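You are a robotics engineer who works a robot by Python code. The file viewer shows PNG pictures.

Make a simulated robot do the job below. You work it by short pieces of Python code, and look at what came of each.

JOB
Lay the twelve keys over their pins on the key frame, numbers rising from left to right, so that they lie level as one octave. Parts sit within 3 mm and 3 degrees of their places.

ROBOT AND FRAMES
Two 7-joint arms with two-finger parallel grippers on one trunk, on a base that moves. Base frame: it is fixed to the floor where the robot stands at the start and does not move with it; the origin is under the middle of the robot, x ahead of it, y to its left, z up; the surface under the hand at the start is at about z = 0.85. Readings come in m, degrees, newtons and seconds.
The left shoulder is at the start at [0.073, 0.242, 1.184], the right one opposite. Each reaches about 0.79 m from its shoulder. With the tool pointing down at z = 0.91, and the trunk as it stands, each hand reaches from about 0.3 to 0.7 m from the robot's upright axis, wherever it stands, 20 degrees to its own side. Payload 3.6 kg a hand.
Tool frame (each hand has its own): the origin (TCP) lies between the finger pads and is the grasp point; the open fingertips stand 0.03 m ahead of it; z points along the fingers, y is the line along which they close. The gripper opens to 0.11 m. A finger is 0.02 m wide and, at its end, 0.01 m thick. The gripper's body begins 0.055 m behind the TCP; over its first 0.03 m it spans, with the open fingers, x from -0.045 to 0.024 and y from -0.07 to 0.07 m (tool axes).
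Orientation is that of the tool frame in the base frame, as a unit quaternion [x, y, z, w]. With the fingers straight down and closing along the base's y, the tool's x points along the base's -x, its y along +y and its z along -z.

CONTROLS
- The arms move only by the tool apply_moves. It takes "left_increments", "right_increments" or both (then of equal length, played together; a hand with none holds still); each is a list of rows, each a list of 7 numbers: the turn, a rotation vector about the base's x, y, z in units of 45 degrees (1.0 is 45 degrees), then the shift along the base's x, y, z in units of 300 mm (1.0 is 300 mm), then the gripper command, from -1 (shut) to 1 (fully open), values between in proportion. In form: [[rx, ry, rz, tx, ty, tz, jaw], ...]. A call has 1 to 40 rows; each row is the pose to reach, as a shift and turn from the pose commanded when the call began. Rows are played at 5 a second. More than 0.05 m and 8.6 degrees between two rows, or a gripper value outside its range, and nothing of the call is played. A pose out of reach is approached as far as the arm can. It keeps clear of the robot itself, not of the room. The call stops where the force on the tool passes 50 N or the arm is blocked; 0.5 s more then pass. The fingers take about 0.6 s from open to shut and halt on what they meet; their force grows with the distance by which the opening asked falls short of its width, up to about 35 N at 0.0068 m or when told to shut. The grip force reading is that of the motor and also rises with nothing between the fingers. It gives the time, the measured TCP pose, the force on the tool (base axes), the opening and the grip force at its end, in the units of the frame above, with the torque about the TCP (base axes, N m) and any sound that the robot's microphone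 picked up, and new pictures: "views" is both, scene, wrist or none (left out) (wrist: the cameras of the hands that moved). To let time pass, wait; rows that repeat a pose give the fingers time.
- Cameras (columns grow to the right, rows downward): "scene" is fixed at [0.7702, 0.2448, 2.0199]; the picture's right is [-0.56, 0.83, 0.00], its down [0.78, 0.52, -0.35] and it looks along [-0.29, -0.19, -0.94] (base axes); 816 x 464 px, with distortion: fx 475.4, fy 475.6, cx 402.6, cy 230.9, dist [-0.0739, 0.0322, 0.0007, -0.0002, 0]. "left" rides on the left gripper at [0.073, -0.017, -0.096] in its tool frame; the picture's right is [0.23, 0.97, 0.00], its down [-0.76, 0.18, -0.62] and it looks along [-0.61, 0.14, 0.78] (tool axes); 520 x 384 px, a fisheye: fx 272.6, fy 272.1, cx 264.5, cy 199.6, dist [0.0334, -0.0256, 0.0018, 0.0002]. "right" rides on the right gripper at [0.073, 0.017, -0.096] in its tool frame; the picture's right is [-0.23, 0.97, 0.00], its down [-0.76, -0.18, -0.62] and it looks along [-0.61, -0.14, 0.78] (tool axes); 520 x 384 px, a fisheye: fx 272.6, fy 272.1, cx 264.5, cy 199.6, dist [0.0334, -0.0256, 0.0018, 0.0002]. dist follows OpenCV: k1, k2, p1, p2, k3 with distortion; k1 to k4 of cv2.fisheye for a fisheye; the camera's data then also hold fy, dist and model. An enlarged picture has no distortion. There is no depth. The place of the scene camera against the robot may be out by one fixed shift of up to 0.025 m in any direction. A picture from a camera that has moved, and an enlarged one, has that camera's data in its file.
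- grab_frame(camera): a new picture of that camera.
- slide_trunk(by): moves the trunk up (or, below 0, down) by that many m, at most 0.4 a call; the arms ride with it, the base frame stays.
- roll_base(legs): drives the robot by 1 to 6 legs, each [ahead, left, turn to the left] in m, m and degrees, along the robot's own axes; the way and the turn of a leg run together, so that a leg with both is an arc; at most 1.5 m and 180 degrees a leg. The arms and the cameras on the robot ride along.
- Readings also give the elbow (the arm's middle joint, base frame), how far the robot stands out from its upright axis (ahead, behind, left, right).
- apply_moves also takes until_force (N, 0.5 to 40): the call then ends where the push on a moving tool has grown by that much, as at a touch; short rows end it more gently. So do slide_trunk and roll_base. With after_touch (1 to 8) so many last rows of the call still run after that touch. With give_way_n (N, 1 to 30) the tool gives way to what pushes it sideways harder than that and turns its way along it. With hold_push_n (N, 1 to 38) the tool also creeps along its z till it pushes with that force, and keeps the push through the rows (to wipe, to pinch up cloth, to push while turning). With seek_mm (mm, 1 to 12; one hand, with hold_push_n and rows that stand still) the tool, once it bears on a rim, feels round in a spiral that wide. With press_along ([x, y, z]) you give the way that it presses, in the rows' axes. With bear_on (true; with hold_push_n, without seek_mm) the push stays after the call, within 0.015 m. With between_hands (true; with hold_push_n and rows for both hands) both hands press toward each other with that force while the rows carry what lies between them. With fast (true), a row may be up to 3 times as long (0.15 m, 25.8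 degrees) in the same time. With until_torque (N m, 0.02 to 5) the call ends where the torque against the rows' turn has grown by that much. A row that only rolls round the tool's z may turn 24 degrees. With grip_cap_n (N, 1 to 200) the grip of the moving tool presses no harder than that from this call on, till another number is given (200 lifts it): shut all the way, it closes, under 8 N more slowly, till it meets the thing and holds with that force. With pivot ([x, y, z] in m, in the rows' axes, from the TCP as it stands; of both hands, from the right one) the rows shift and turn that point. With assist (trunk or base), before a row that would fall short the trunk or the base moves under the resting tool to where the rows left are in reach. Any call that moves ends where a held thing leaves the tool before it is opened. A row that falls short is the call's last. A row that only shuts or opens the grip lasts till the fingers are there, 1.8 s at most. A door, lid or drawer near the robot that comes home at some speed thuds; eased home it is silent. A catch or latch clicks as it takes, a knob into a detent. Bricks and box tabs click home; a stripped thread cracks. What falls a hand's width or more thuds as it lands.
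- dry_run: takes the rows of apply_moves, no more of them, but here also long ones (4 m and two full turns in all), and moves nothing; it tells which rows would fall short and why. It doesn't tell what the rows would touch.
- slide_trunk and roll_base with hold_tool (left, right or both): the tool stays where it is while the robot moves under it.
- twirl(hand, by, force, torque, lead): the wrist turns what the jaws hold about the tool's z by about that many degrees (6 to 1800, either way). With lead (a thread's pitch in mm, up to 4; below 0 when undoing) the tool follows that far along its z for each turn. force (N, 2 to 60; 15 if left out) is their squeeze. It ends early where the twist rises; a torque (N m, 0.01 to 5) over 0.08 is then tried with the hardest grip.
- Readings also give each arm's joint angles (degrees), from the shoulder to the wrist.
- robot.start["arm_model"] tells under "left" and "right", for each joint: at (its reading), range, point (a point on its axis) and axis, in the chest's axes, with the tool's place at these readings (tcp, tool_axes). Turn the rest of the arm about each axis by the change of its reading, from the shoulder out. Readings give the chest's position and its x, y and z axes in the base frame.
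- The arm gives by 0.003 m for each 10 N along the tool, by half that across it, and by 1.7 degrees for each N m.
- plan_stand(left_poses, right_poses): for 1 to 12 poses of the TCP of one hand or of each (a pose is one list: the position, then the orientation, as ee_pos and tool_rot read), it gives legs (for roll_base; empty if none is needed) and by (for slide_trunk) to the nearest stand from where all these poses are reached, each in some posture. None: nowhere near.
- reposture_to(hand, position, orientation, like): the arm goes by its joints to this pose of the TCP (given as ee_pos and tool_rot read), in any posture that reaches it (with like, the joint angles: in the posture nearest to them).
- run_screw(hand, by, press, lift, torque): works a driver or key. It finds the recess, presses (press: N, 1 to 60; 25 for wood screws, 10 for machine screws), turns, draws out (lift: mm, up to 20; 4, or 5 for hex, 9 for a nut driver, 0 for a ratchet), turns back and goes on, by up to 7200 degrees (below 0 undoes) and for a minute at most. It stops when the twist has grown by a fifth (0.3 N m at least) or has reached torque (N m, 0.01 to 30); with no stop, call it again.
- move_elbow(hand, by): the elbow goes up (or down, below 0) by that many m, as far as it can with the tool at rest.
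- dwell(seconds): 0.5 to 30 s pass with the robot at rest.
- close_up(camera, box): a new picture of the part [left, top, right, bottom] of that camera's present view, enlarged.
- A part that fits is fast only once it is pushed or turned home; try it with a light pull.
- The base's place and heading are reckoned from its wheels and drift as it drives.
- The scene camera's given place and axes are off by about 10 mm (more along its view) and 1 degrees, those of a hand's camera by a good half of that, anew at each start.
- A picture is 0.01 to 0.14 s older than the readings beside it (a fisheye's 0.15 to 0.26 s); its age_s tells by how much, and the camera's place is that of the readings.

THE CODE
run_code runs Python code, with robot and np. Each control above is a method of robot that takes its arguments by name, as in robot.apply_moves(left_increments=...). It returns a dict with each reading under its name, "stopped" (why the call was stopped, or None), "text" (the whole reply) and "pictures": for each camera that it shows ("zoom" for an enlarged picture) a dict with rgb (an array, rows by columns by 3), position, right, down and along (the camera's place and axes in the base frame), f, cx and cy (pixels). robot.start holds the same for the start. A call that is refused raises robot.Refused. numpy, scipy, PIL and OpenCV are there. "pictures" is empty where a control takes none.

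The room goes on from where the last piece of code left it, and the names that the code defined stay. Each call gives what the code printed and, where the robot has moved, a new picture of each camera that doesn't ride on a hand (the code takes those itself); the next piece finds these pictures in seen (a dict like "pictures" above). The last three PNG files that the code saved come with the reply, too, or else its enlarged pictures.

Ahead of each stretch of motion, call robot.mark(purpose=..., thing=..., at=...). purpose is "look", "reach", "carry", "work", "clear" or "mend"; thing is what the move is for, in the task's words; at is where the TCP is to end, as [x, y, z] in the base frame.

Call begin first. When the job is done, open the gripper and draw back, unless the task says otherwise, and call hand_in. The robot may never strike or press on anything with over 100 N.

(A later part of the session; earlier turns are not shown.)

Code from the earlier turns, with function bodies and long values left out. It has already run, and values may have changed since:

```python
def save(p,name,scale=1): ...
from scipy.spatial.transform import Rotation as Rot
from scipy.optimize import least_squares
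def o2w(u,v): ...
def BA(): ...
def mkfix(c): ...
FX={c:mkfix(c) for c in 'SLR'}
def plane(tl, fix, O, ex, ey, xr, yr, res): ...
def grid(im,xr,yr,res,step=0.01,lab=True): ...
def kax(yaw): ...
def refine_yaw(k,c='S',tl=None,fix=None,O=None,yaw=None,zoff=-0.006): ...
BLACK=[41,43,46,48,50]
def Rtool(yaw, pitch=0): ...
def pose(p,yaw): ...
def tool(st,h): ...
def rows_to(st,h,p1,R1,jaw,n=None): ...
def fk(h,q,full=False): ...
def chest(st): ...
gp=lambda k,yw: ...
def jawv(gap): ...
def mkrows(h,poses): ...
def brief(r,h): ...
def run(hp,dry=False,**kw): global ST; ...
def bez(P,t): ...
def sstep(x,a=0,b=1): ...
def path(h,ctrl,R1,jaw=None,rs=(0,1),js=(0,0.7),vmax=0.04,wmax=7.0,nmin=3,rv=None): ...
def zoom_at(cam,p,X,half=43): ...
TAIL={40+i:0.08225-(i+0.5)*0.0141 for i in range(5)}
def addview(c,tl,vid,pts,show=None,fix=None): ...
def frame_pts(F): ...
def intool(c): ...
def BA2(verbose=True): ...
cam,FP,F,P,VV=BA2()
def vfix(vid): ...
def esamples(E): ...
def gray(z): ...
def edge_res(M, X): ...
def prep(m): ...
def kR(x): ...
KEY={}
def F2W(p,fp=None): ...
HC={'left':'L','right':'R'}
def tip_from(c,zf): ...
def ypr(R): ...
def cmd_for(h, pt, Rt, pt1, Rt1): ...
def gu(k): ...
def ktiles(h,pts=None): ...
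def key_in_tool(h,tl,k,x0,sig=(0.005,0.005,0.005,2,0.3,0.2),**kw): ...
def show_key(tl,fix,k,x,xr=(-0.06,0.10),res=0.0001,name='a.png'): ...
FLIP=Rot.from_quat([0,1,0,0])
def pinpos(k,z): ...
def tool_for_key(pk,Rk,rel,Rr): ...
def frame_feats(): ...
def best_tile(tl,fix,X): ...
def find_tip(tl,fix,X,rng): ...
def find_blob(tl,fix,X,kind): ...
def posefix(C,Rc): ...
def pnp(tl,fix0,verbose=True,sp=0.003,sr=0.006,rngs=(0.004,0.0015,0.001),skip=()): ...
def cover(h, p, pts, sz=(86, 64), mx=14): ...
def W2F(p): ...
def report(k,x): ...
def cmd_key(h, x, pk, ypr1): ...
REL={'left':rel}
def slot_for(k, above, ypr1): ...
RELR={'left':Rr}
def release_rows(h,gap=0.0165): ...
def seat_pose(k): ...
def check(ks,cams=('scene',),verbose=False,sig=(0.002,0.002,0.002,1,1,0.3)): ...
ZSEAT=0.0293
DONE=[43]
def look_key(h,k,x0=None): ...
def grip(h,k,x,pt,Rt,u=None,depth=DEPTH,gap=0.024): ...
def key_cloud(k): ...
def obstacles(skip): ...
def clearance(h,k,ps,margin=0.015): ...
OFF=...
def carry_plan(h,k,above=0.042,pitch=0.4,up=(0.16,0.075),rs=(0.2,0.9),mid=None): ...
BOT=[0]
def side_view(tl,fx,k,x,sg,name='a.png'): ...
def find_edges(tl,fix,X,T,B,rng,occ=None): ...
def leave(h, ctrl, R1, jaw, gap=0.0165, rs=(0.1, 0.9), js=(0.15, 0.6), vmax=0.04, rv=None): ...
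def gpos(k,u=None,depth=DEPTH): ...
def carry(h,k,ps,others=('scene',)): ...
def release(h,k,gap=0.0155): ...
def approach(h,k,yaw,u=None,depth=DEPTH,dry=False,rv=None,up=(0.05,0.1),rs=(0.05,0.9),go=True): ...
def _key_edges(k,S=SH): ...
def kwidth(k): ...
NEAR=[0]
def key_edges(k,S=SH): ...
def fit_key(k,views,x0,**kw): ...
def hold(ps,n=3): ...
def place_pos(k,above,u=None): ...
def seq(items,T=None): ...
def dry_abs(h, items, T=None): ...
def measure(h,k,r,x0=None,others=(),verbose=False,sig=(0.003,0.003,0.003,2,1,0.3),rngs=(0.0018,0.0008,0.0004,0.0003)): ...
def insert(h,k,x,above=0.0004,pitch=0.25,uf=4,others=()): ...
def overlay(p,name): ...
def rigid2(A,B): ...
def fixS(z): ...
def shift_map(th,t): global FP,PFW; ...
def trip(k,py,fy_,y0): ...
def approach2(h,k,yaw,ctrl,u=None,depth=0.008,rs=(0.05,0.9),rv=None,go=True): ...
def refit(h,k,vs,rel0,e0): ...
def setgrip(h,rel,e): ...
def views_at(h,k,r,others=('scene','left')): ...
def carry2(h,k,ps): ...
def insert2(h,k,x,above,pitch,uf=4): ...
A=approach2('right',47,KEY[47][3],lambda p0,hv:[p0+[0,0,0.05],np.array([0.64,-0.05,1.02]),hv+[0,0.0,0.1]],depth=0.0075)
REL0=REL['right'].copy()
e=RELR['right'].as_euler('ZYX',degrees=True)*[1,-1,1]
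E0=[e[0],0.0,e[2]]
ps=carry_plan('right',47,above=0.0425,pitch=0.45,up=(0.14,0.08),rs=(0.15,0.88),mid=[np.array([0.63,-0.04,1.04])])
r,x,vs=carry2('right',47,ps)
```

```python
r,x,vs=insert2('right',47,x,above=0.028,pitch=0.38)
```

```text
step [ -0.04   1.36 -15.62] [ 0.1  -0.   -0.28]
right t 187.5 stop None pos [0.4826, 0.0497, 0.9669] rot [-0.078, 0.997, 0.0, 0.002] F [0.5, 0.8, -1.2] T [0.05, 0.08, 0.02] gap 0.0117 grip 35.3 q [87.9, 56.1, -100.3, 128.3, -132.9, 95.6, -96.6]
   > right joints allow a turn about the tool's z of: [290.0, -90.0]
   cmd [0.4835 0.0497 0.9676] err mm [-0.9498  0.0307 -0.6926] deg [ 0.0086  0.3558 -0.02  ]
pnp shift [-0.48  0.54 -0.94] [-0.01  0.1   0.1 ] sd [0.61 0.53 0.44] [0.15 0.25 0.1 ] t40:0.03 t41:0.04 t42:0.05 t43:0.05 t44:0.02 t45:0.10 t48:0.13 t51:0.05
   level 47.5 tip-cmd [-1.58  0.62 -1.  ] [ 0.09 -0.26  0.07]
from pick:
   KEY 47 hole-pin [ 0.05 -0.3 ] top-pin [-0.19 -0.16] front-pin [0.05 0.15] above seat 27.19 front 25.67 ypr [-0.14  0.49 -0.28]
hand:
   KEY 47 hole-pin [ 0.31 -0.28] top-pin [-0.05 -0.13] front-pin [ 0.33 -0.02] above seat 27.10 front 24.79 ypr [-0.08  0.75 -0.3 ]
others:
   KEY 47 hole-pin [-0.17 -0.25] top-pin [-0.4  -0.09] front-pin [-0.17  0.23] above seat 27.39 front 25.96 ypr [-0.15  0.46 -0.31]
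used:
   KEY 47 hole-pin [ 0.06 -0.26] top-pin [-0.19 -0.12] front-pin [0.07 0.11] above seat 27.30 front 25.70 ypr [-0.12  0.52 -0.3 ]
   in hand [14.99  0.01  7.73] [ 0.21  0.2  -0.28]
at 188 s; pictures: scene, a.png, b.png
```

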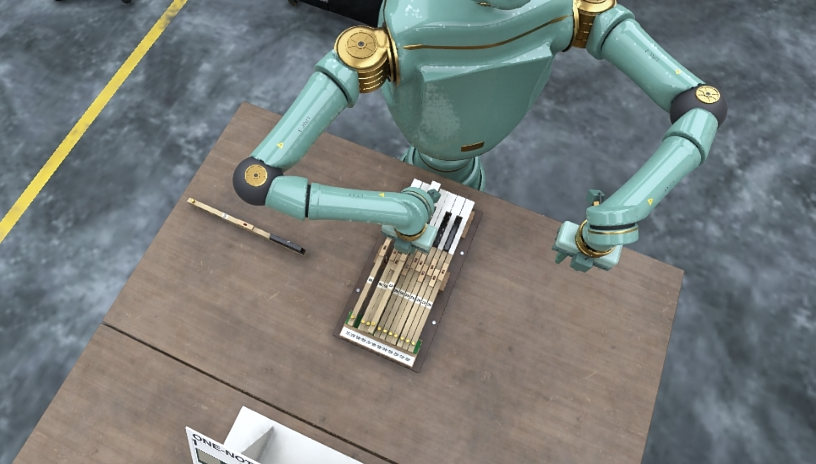

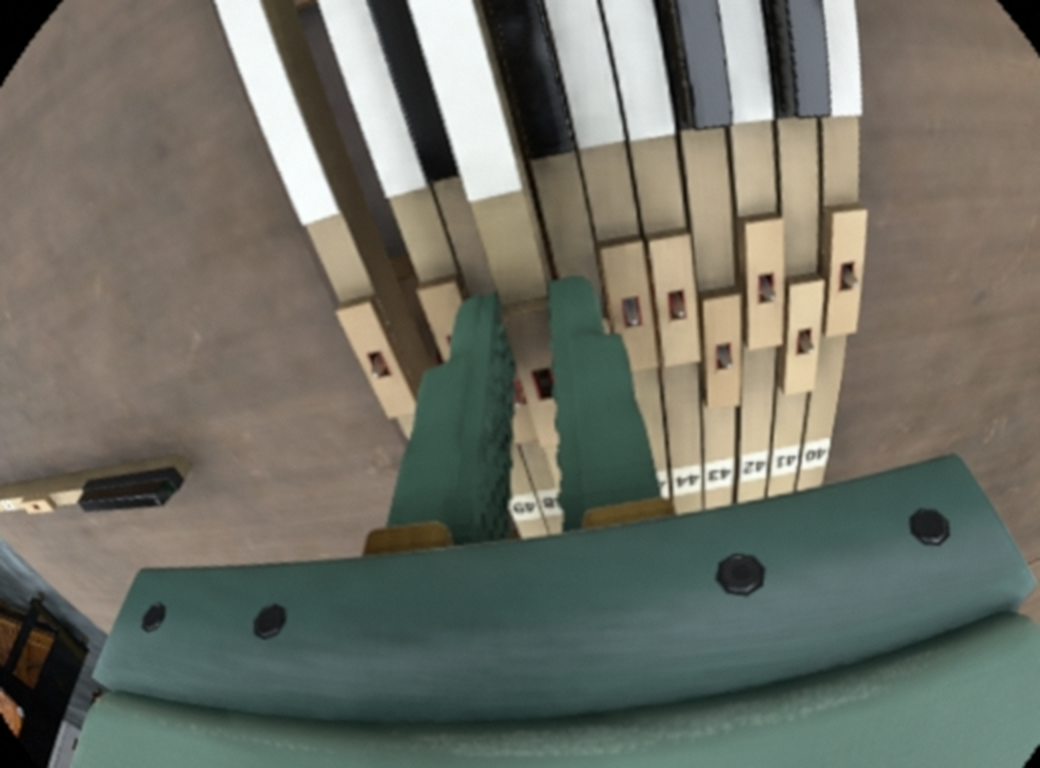

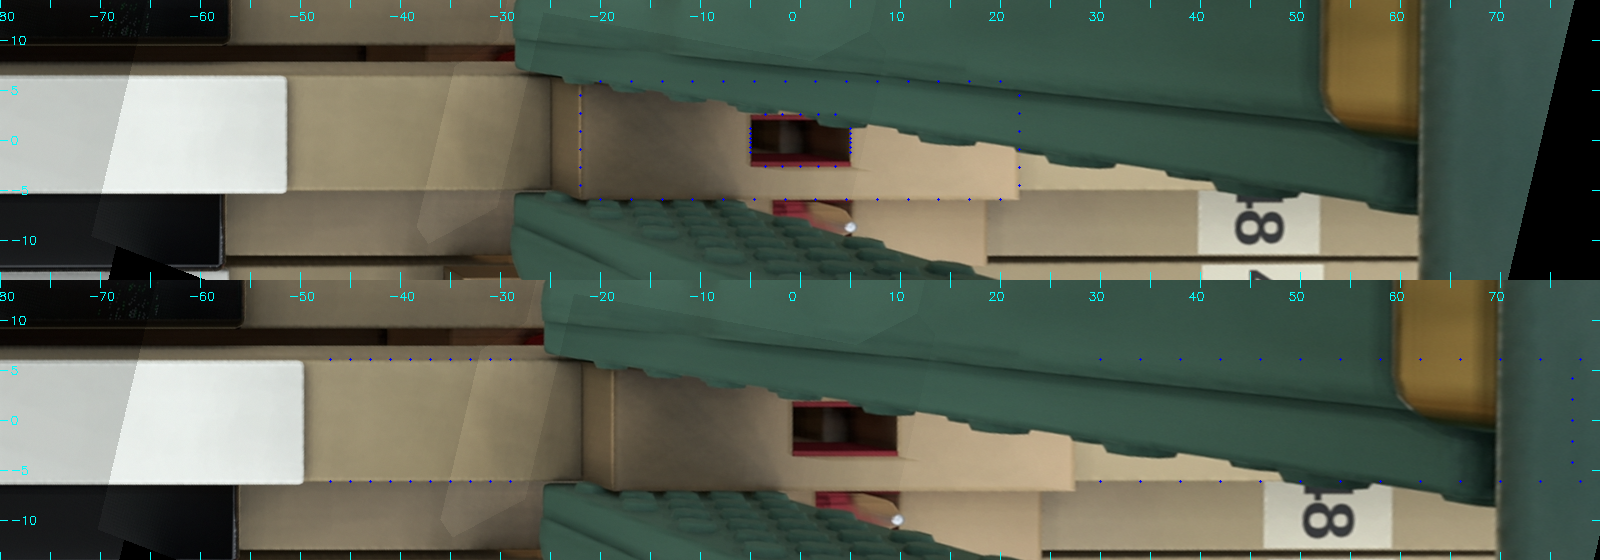

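```python
def lateral(k,x):
    R=kR(x); o=0.022 if k in BLACK else 0
    return {u:round(float((W2F(x[:3]+R.apply([u/1000-o,0,-0.006]))[1]-TAIL[k])*1000),2) for u in((-147,0,200) if k in BLACK else (-200,-147,0,200))}
for kk in(45,46,48,49):
    xx=fit_key(kk,vs[1:],seat_pose(kk),sig=(0.001,0.001,0.0001,1,0.02,0.2),verbose=False,rngs=(0.0008,0.0005,0.0004)); print(kk,lateral(kk,xx))
print(47,lateral(47,x))
ex,ey=kax(np.degrees(FP[3])); xr=(-0.09,0.09);yr=(0.10,0.235)
save(grid(plane(*vs[1],F2W([0,0,ZSEAT-0.006]),-ey,ex,xr,yr,0.00015),xr,yr,0.00015),'a.png')
```

```text
45 {-200: 0.1, -147: 0.08, 0: 0.04, 200: -0.02}
46 {-147: 0.42, 0: 0.16, 200: -0.2}
48 {-147: 0.45, 0: -0.13, 200: -0.93}
49 {-200: 0.44, -147: 0.36, 0: 0.12, 200: -0.19}
47 {-200: 0.26, -147: 0.15, 0: -0.15, 200: -0.56}
at 188 s; pictures: a.png
```

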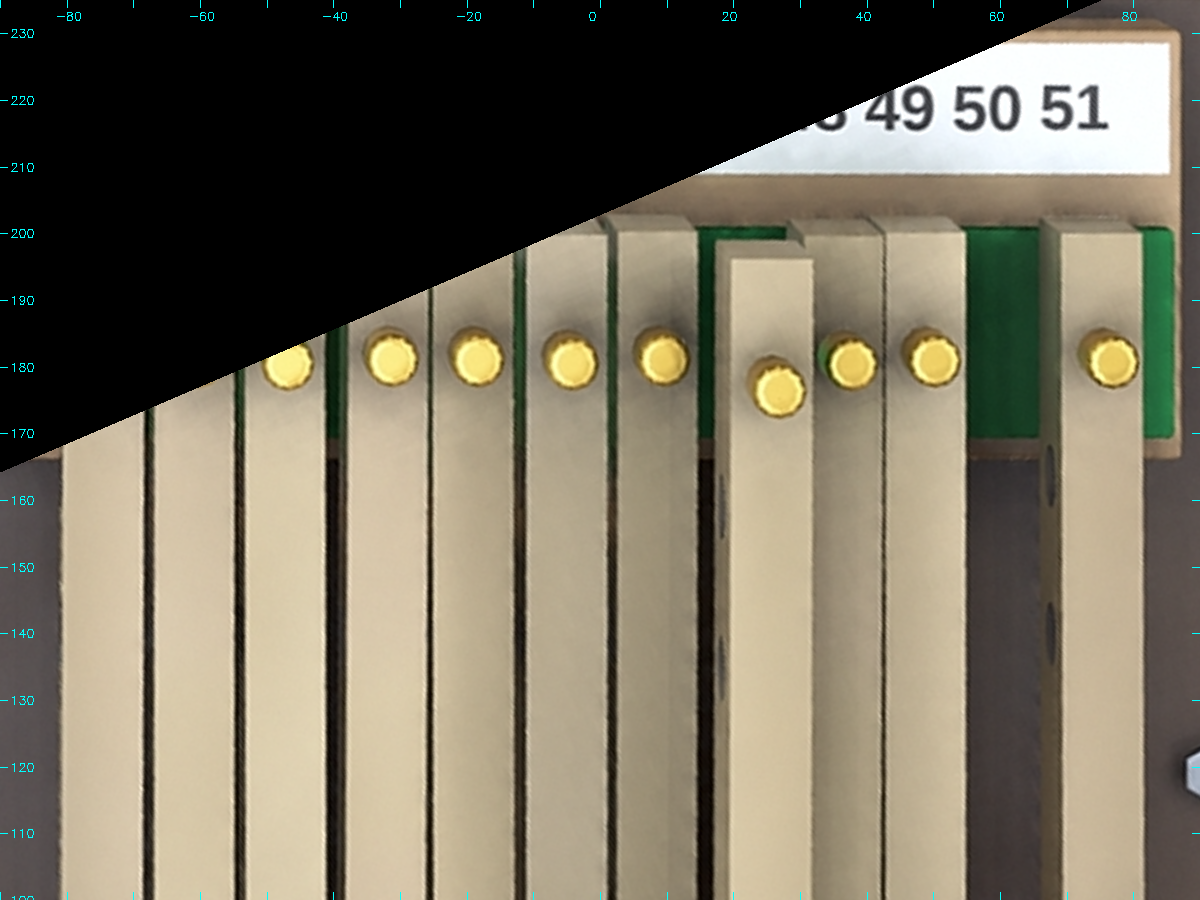

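```python
xu=x.copy(); xu[3]=np.degrees(FP[3])-0.02; xu[5]=-0.1
r,x,vs=insert2('right',47,xu,above=0.003,pitch=0.5)
```

```text
step [ -0.06   0.07 -24.3 ] [ 0.02 -0.02  0.1 ]
right t 189.8 stop None pos [0.4827, 0.0496, 0.9439] rot [-0.079, 0.997, 0.001, 0.003] F [-1.6, -1.0, -1.2] T [-0.04, 0.12, 0.01] gap 0.0117 grip 35.2 q [84.8, 55.2, -101.6, 126.5, -135.5, 92.7, -95.5]
   > right joints allow a turn about the tool's z of: [290.0, -90.0]
   cmd [0.4835 0.0497 0.9433] err mm [-0.7876 -0.1423  0.6039] deg [0.0355 0.2165 0.0742]
pnp shift [1.04 1.24 0.12] [0.   0.02 0.2 ] sd [0.46 0.38 0.4 ] [0.12 0.23 0.1 ] t40:0.03 t41:0.01 t42:0.00 t43:0.03 t44:0.05 t45:0.06 t47:0.11 t48:0.05 t51:0.06
   level 22.8 tip-cmd [-1.19  1.01 -1.38] [ 0.1  -0.09  0.07]
from pick:
   KEY 47 hole-pin [0.51 0.23] top-pin [0.18 0.32] front-pin [0.52 0.5 ] above seat 2.66 front 0.58 ypr [-0.09  0.67 -0.19]
hand:
   KEY 47 hole-pin [1.94 0.44] top-pin [0.72 0.16] front-pin [ 2.12 -0.38] above seat 1.97 front -5.78 ypr [0.26 2.5  0.54]
others:
   KEY 47 hole-pin [1.01 0.49] top-pin [0.24 0.22] front-pin [1.08 0.51] above seat 2.34 front -2.57 ypr [-0.01  1.58  0.54]
used:
   KEY 47 hole-pin [1.39 0.46] top-pin [0.53 0.19] front-pin [1.48 0.06] above seat 2.23 front -3.25 ypr [0.13 1.76 0.54]
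   in hand [15.34 -0.12  7.3 ] [0.43 1.29 0.46]
at 190 s; pictures: scene, a.png, b.png
```

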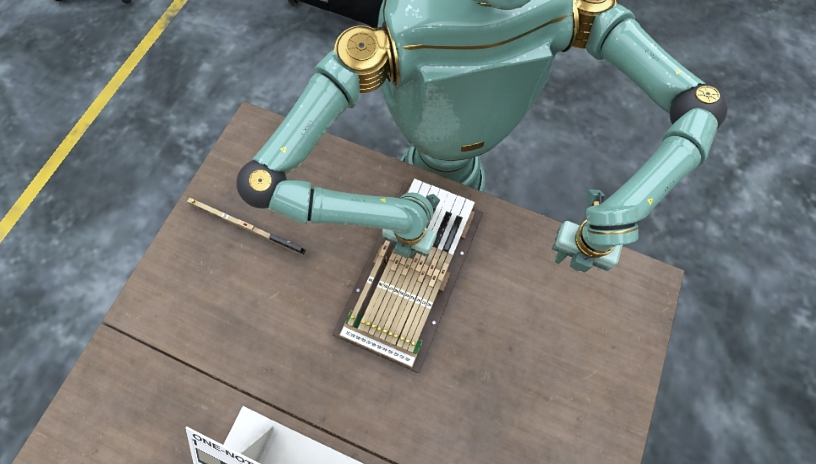

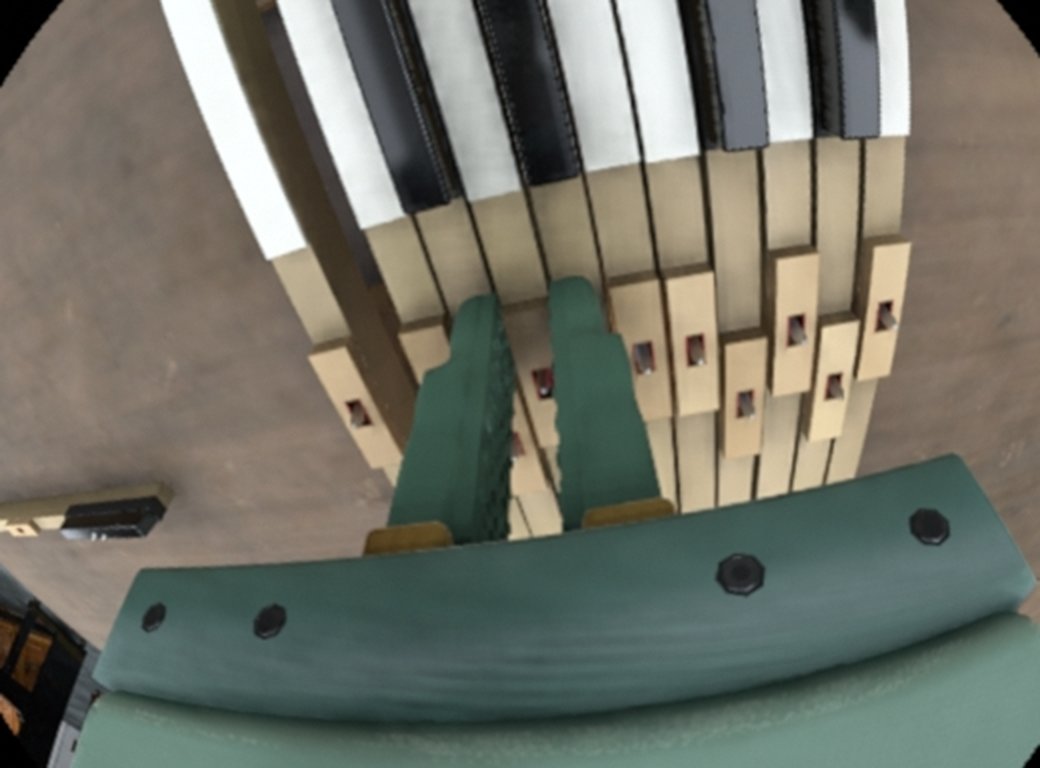

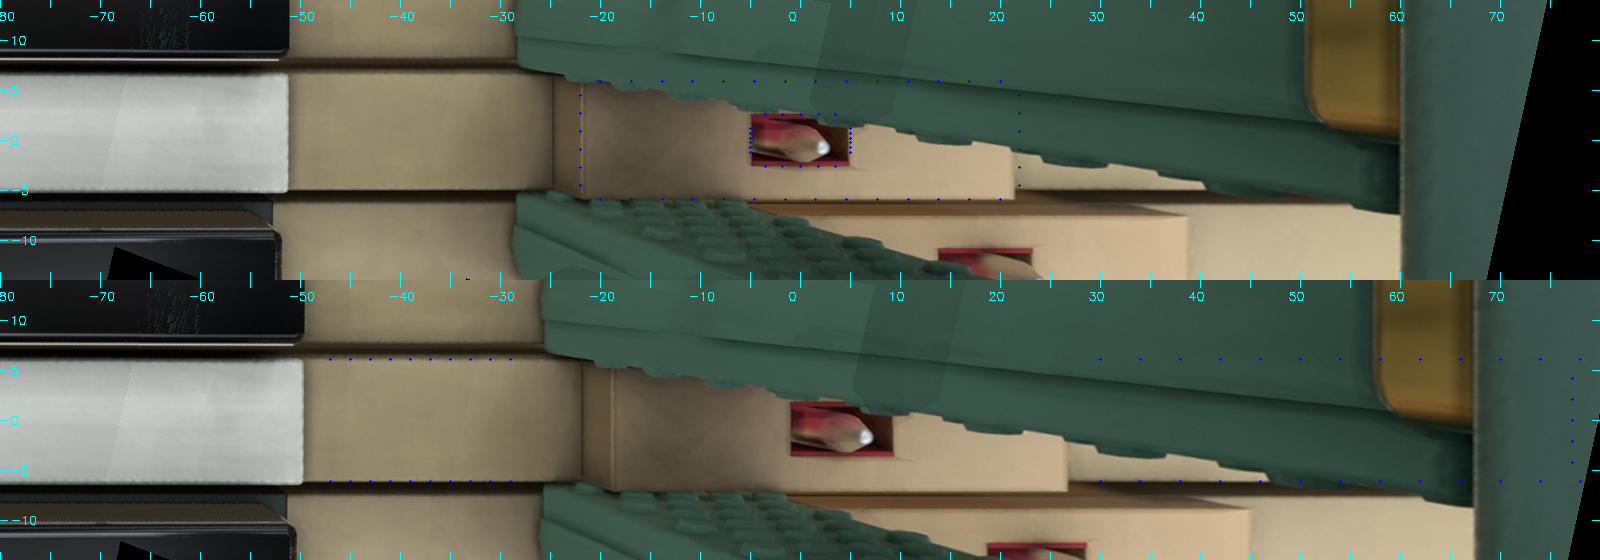

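```python
DONE.append(47)
r=release('right',47)
A=approach2('right',50,KEY[50][3],lambda p0,hv:[p0+[0,0,0.05],np.array([0.64,-0.08,1.02]),hv+[0,0.0,0.1]],depth=0.0075)
vs=check([45,46,47,48,49,51],cams=('scene','left'))
for kk in(49,51):
    xx=fit_key(kk,vs,seat_pose(kk),sig=(0.001,0.001,0.0001,1,0.02,0.2),verbose=False,rngs=(0.0008,0.0005,0.0004)); print(kk,lateral(kk,xx))
```

```text
right t 191.5 stop None pos [0.4828, 0.0505, 0.971] rot [-0.078, 0.997, 0.001, 0.003] F [-0.2, 0.7, 0.6] T [-0.01, 0.02, 0.0] gap 0.0157 grip 0.0 q [88.4, 56.1, -100.1, 128.5, -132.7, 96.0, -96.8]
   > right joints allow a turn about the tool's z of: [290.0, -90.0]
   cmd [0.4835 0.0497 0.9713] err mm [-0.6876  0.7577 -0.2961] deg [ 0.036   0.2165 -0.0401]
21 every row is in reach tips [0.96, 0.973, 0.981, 0.985, 0.987, 0.989, 0.989, 0.989, 0.988, 0.987, 0.985, 0.982, 0.978, 0.972, 0.961, 0.942, 0.92, 0.905, 0.905, 0.905, 0.905]
right t 195.8 stop None pos [0.6378, -0.3583, 0.9286] rot [0.657, 0.754, 0.002, 0.0] F [0.8, 0.5, 0.2] T [-0.04, -0.01, 0.04] gap 0.0281 grip 0.2 q [100.4, 123.3, -115.3, 106.7, -122.9, 83.1, -89.1]
   > right joints allow a turn about the tool's z of: [290.0, -90.0]
   cmd [ 0.6378 -0.3577  0.9297] err mm [-0.0214 -0.5887 -1.0911] deg [ 0.173  -0.1503 -0.1437]
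50 pos [ 0.6356 -0.3428  0.8818] ypr [-81.94   0.35   0.04] sd [0.01 0.04 0.1 ] [0.01 0.05 0.02] {}
     {'be': (6, 0.6), 'bot': (57, 0.1), 'bs': (28, 0.1), 'lab': (10, -0.3), 'se': (12, -0.0), 'ss': (10, -0.2), 'tf': (18, -0.1), 'tr': (66, -0.3)} mad 0.19
   tip [ 0.6378 -0.3589  0.9031] [-82.2017   0.0863   0.1843]  key from tip (mm) [-16.34  -0.03 -21.26] ypr [ 0.26  0.26 -0.15]
   key-scene [ 0.07 -0.91 -0.39] tip-cmd [-0.03 -1.24 -1.6 ] [-0.21  0.09  0.18]
   KEY 45 hole-pin [-0.17  0.16] top-pin [-0.21  0.3 ] front-pin [-0.17  0.06] above seat 0.09 front -0.12 ypr [ 0.03  0.07 -0.3 ]
   KEY 46 hole-pin [0.4  0.14] top-pin [0.34 0.09] front-pin [0.4  0.44] above seat -0.01 front -0.31 ypr [-0.11  0.11  0.1 ]
   KEY 47 hole-pin [0.28 0.11] top-pin [0.22 0.12] front-pin [0.28 0.32] above seat -0.03 front -0.41 ypr [-0.07  0.12 -0.01]
   KEY 48 hole-pin [-0.26 -0.23] top-pin [-0.32 -0.33] front-pin [-0.26  0.35] above seat -0.02 front -0.33 ypr [-0.22  0.11  0.19]
   KEY 49 hole-pin [ 0.24 -0.42] top-pin [ 0.17 -0.35] front-pin [ 0.25 -0.4 ] above seat -0.05 front -0.51 ypr [-0.01  0.15 -0.14]
   KEY 51 hole-pin [ 0.08 -0.15] top-pin [0.04 0.03] front-pin [ 0.07 -0.61] above seat 0.06 front -0.27 ypr [ 0.15  0.09 -0.37]
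49 {-200: -0.33, -147: -0.34, 0: -0.36, 200: -0.4}
51 {-200: -0.51, -147: -0.38, 0: -0.01, 200: 0.49}
at 196 s; pictures: scene, a.png, b.png
```

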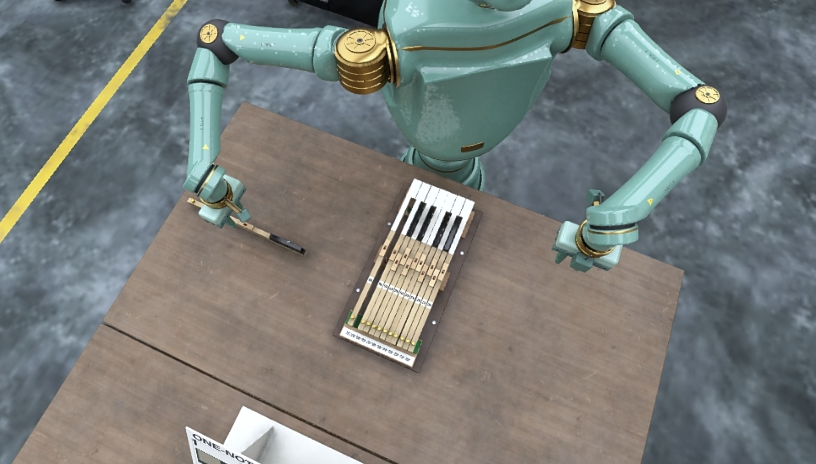

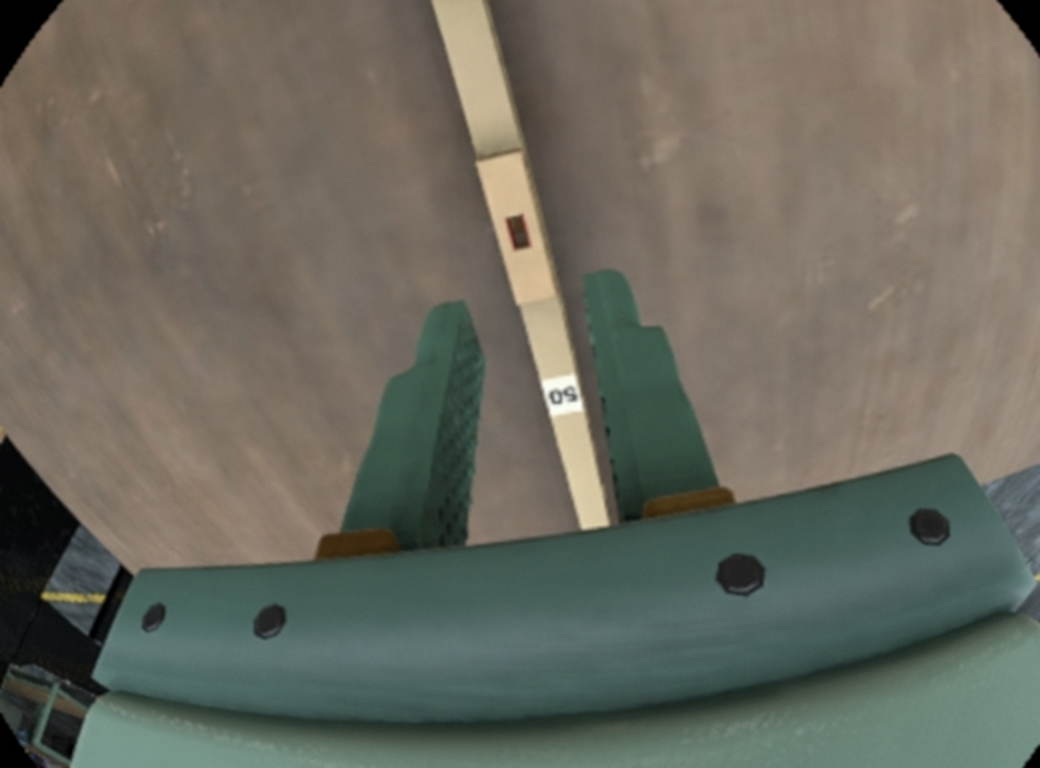

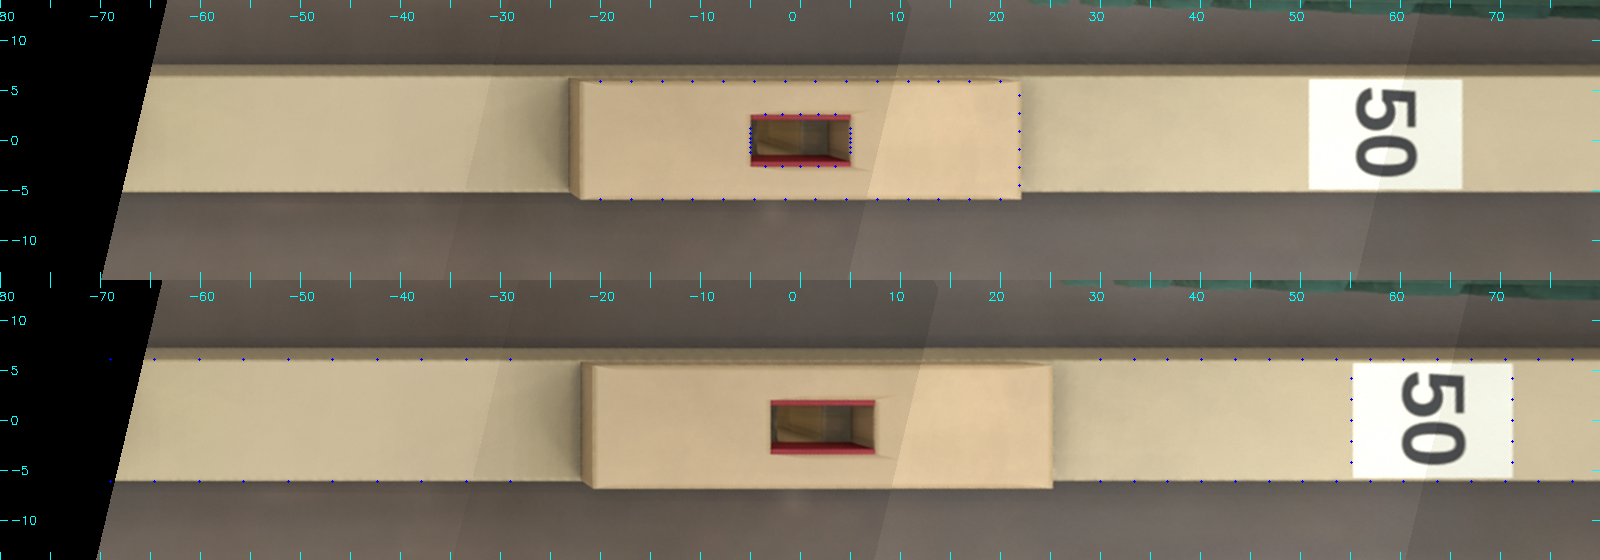

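```python
r,x2=grip('right',50,*A,depth=0.0075)
REL0=REL['right'].copy(); e=RELR['right'].as_euler('ZYX',degrees=True)*[1,-1,1]; E0=[e[0],0.1,e[2]]; setgrip('right',REL0,E0)
OFF['right']=(np.array([-0.0014,0.0006,-0.0008]),Rot.from_euler('ZYX',[0.1,0.25,0.15],degrees=True))
ps=carry_plan('right',50,above=0.0425,pitch=0.4,up=(0.14,0.08),rs=(0.15,0.88),mid=[np.array([0.64,-0.08,1.04])])
```

```text
step [  0.08   0.27 -28.68] 0.11
right t 198.2 stop None pos [0.6373, -0.3584, 0.901] rot [0.654, 0.757, 0.0, -0.002] F [0.1, 0.3, -0.3] T [-0.01, 0.02, -0.01] gap 0.0116 grip 34.7 q [103.1, 121.8, -121.7, 104.1, -122.8, 78.6, -87.8]
   > right joints allow a turn about the tool's z of: [290.0, -90.0]
   cmd [ 0.6379 -0.3574  0.901 ] err mm [-0.6028 -0.9636 -0.007 ] deg [0.1501 0.1731 0.2318]
50 pos [ 0.6351 -0.3421  0.8816] ypr [-81.94  -0.59  -0.14] sd [0.01 0.04 0.08] [0.01 0.08 0.02] {}
     {'be': (5, -0.1), 'bot': (30, -0.1), 'bs': (19, 0.3), 'se': (12, 0.2), 'ss': (10, -0.4), 'tf': (17, -0.2), 'tr': (16, -0.0)} mad 0.17
   tip [ 0.6374 -0.3572  0.8749] [-81.5988  -0.087   -0.1817]  key from tip (mm) [-15.27  -0.09   6.72] ypr [-0.34 -0.5   0.04]
clear mm [ 14  38  68  91 104 112 118 123 126 129 131 133 134 135 136 135 133  64  40  21   7   7   7   7] axis dist 0.288
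24 every row is in reach
at 198 s; pictures: scene, a.png
```

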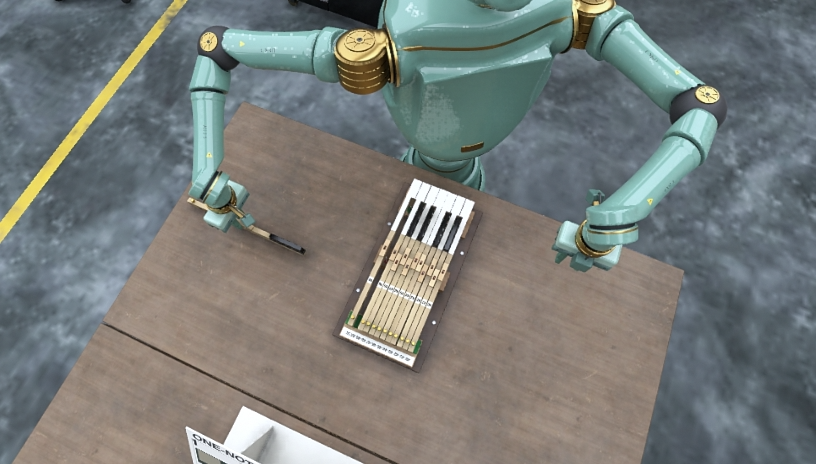

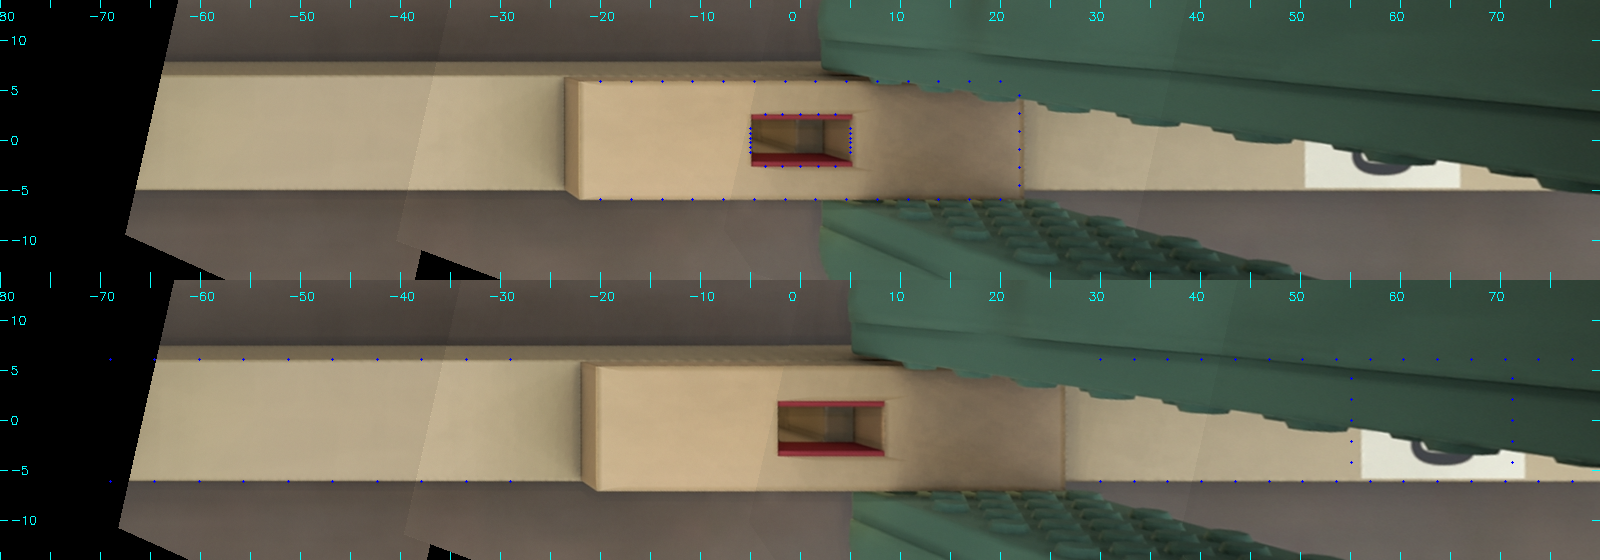

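```python
tl=ktiles('right'); xk=x2.copy(); xk[4]=0.1; xk[2]+=0.0004
x3,REL0,Rr=key_in_tool('right',tl,50,xk,sig=(0.005,0.005,0.005,2,0.05,0.2),rngs=(0.0008,0.0006,0.0004))
e=Rr.as_euler('ZYX',degrees=True)*[1,-1,1]; E0=[e[0],0.1,e[2]]; setgrip('right',REL0,E0)
ps=carry_plan('right',50,above=0.0425,pitch=0.4,up=(0.13,0.07),rs=(0.15,0.88),mid=[np.array([0.64,-0.08,1.02])])
r,x,vs=carry2('right',50,ps)
```

```text
50 pos [ 0.6351 -0.3421  0.8816] ypr [-81.93  -0.57  -0.14] sd [0.01 0.04 0.08] [0.01 0.08 0.02] {}
     {'be': (5, -0.2), 'bot': (30, -0.0), 'bs': (20, 0.3), 'se': (12, 0.2), 'ss': (10, -0.4), 'tf': (17, -0.2), 'tr': (16, -0.0)} mad 0.17
   tip [ 0.6374 -0.3572  0.8749] [-81.5988  -0.087   -0.1817]  key from tip (mm) [-15.27  -0.09   6.72] ypr [-0.33 -0.49  0.04]
clear mm [ 14  40  69  88  98 105 109 113 116 118 120 121 123 123 124 123  80  38  21   7   7   7   7] axis dist 0.288
23 every row is in reach
right t 202.9 stop None pos [0.5416, 0.0204, 0.9835] rot [-0.082, 0.997, 0.0, 0.003] F [-0.1, -1.2, -1.2] T [0.02, 0.02, 0.0] gap 0.0116 grip 35.3 q [86.9, 66.0, -95.3, 124.9, -130.6, 97.7, -112.1]
   > right joints allow a turn about the tool's z of: [310.0, -60.0]
   cmd [0.5415 0.0187 0.9838] err mm [ 0.1153  1.7401 -0.2642] deg [ 0.1683  0.2094 -0.2198]
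pnp shift [ 0.15  0.69 -0.2 ] [0.14 0.11 0.18] sd [0.72 0.48 0.43] [0.18 0.27 0.06] t40:0.01 t41:0.05 t42:0.03 t43:0.03 t44:0.09 t45:0.05 t46:0.06 t47:0.03 t48:0.09 t49:0.23 t51:0.18
   level 63.5 tip-cmd [-1.08  2.17 -1.19] [-0.04 -0.07  0.36]
from pick:
   KEY 50 hole-pin [0.63 1.59] top-pin [0.36 1.51] front-pin [0.64 1.96] above seat 42.07 front 40.58 ypr [-0.14  0.55  0.17]
hand:
   KEY 50 hole-pin [1.4  1.97] top-pin [1.   1.19] front-pin [1.42 1.68] above seat 40.78 front 38.57 ypr [0.11 0.83 1.6 ]
others:
   KEY 50 hole-pin [2.04 1.92] top-pin [1.67 1.14] front-pin [2.06 1.78] above seat 41.26 front 39.22 ypr [0.05 0.76 1.6 ]
used:
   KEY 50 hole-pin [1.65 1.95] top-pin [1.27 1.17] front-pin [1.66 1.74] above seat 41.12 front 39.04 ypr [0.08 0.78 1.6 ]
   in hand [-14.37  -0.44   5.76] [-0.12  0.32  1.47]
at 203 s; pictures: scene, a.png, b.png
```

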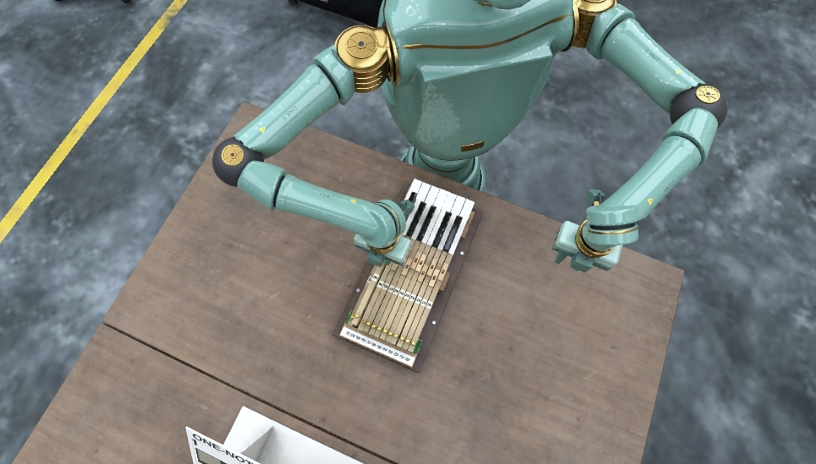

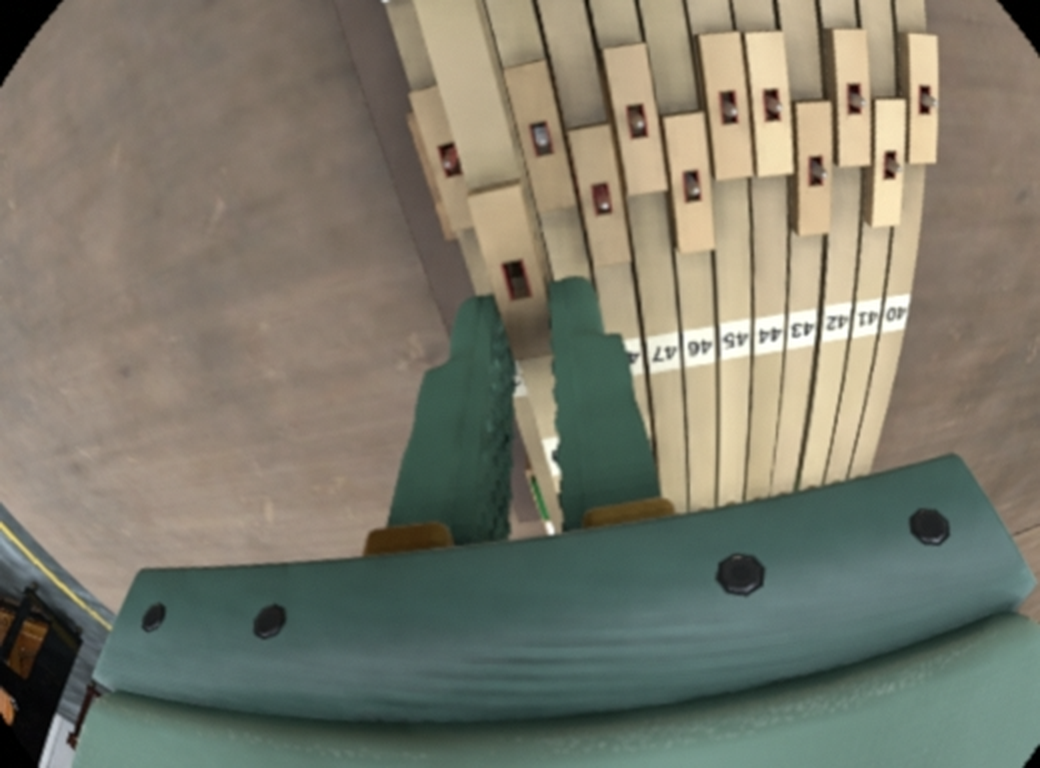

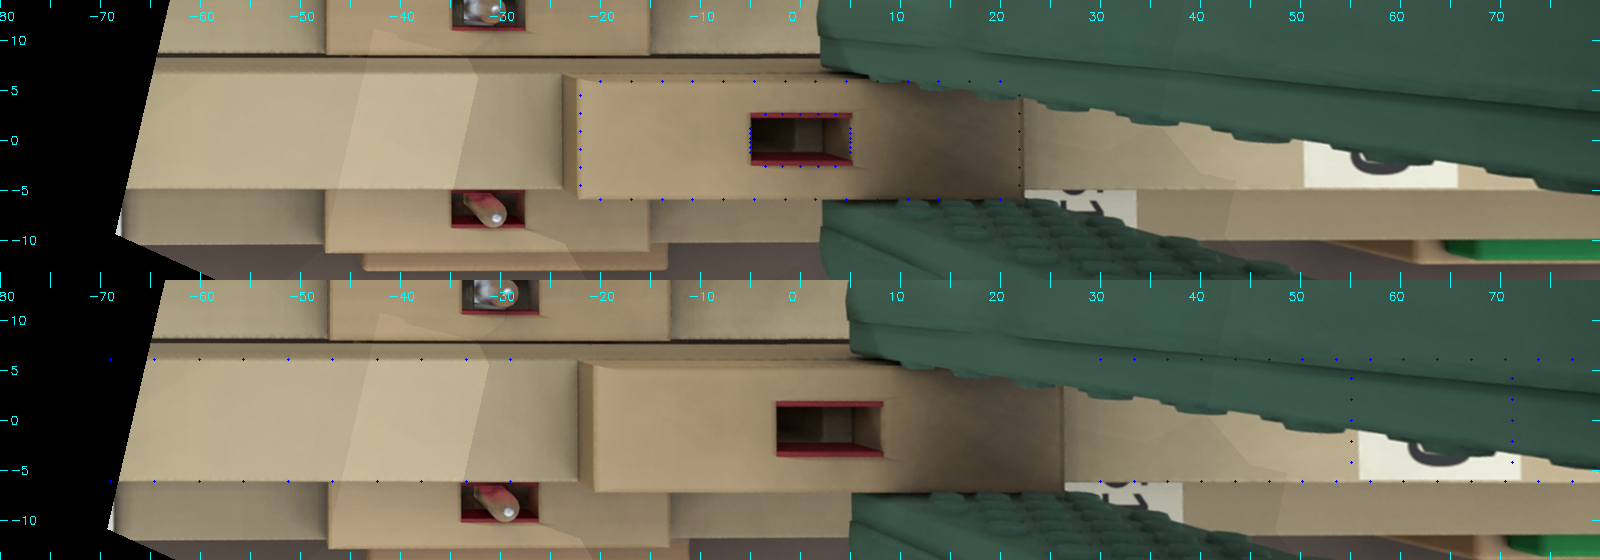

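```python
def fit2(k,views,x0,sig,rngs=(0.0008,0.0005,0.0004),skip=(),verbose=True,px=0.4):
    z=views[0][1](views[0][0][0]); v=kR(x0).inv().apply(z['position']-np.array(x0[:3])); near=np.linalg.norm(v)<0.22
    BOT[0]=int(np.sign(v[1])) if near else 0; NEAR[0]=int(np.sign(v[0])) if near else 0
    x0=np.array(x0,float); x=x0.copy(); P,T,B,N=esamples([e for e in key_edges(k) if e[0] not in skip])
    for rng in rngs:
        R=kR(x); m=sum([find_edges(tl,fix,x[:3]+R.apply(P),R.apply(T),R.apply(B),rng) for tl,fix in views],[]); M=prep(m); nm=N[M[0]]
        cw=np.array([min(1,np.sqrt(10/(nm==a).sum())) for a in nm]); w=np.ones(len(m))
        for it in range(5):
            s=least_squares(lambda y:np.r_[cw*w*edge_res(M,y[:3]+kR(y).apply(P))/px,(y-x0)/sig],x,x_scale=[1e-3]*3+[0.3]*3); x=s.x
            e=edge_res(M,x[:3]+kR(x).apply(P)); w=1/np.sqrt(1+(e/(3*px))**2)
    if verbose: print('    ',{str(a):(int((nm==a).sum()),round(float(np.median(e[nm==a])),1)) for a in np.unique(nm)},'sd',(np.sqrt(np.diag(np.linalg.inv(s.jac.T@s.jac)))*[1e3,1e3,1e3,1,1,1]).round(2))
    return x
tlp=tl  # tiles at the pick
x3=fit2(50,[(tlp,FX['R'])],np.r_[x2[:2],x2[2]+0.0007,x2[3],0,0],sig=(0.005,0.005,0.005,2,0.15,0.2),rngs=(0.0012,0.0008,0.0004))
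pt,Rt=tip_from('R',FX['R'](tlp[0])); Rh=Rt*FLIP.inv(); REL0=Rh.inv().apply(x3[:3]-pt); RR0=Rh.inv()*kR(x3); print('pick',REL0*1000,RR0.as_euler('ZYX',degrees=True)*[1,-1,1])
def refit2(h,k,vs,rel0,Rr):
    tl,fx=vs[0]; pt,Rt=tip_from(HC[h],fx(tl[0])); Rh=Rt*FLIP.inv()
    xp=np.r_[pt+Rh.apply(rel0),(Rh*Rr).as_euler('ZYX',degrees=True)*[1,-1,1]]; print('from pick:'); report(k,xp)
    x1=fit2(k,vs[:1],xp,sig=(0.0005,0.0005,0.0003,0.4,0.15,0.05),skip=('bot',),rngs=(0.0006,0.0003)); print('hand:'); report(k,x1)
    x2=fit2(k,vs[1:],x1,sig=(0.002,0.002,0.002,1,0.5,0.03),rngs=(0.001,0.0006,0.0004)); print('others:'); report(k,x2)
    return x1,x2,pt,Rh
x1,xo,pt,Rh=refit2('right',50,vs,REL0,RR0)
save(np.vstack([np.hstack([z['rgb'] for z in tlp[1:4]]),np.hstack([z['rgb'] for z in vs[0][0][1:4]])]),'a.png'); show_key(*vs[0],50,x1,xr=(-0.08,0.08),name='b.png')
```

```text
{'be': (5, -2.1), 'bot': (30, -0.0), 'bs': (21, 0.3), 'lab': (3, -1.2), 'se': (12, 0.6), 'ss': (10, -0.4), 'tf': (17, 0.1), 'tr': (16, -0.1)} sd [0.01 0.05 0.09 0.01 0.05 0.03]
pick [-15.3524  -0.0655   6.8593] [-0.2265  0.2324  0.07  ]
from pick:
   KEY 50 hole-pin [0.61 1.63] top-pin [0.28 1.53] front-pin [0.62 1.71] above seat 42.21 front 40.37 ypr [-0.03  0.69  0.2 ]
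     {'be': (5, -1.3), 'bs': (17, 0.4), 'lab': (3, -1.3), 'se': (12, 0.4), 'ss': (10, -0.6), 'tf': (17, -0.2), 'tr': (14, -0.4)} sd [0.05 0.01 0.1  0.01 0.05 0.05]
hand:
   KEY 50 hole-pin [1.28 1.49] top-pin [0.75 1.37] front-pin [1.31 1.12] above seat 41.27 front 38.36 ypr [0.14 1.08 0.26]
     {'bs': (2, -1.2), 'lab': (20, 0.0), 'rear': (10, 0.2), 'se': (1, -2.1), 'ss': (1, 0.6), 'tf': (6, 0.2), 'tr': (130, -0.0)} sd [0.04 0.08 0.07 0.05 0.04 0.03]
others:
   KEY 50 hole-pin [0.14 2.43] top-pin [-0.06  2.31] front-pin [0.15 3.36] above seat 43.48 front 42.38 ypr [-0.34  0.41  0.26]
at 203 s; pictures: a.png, b.png
```

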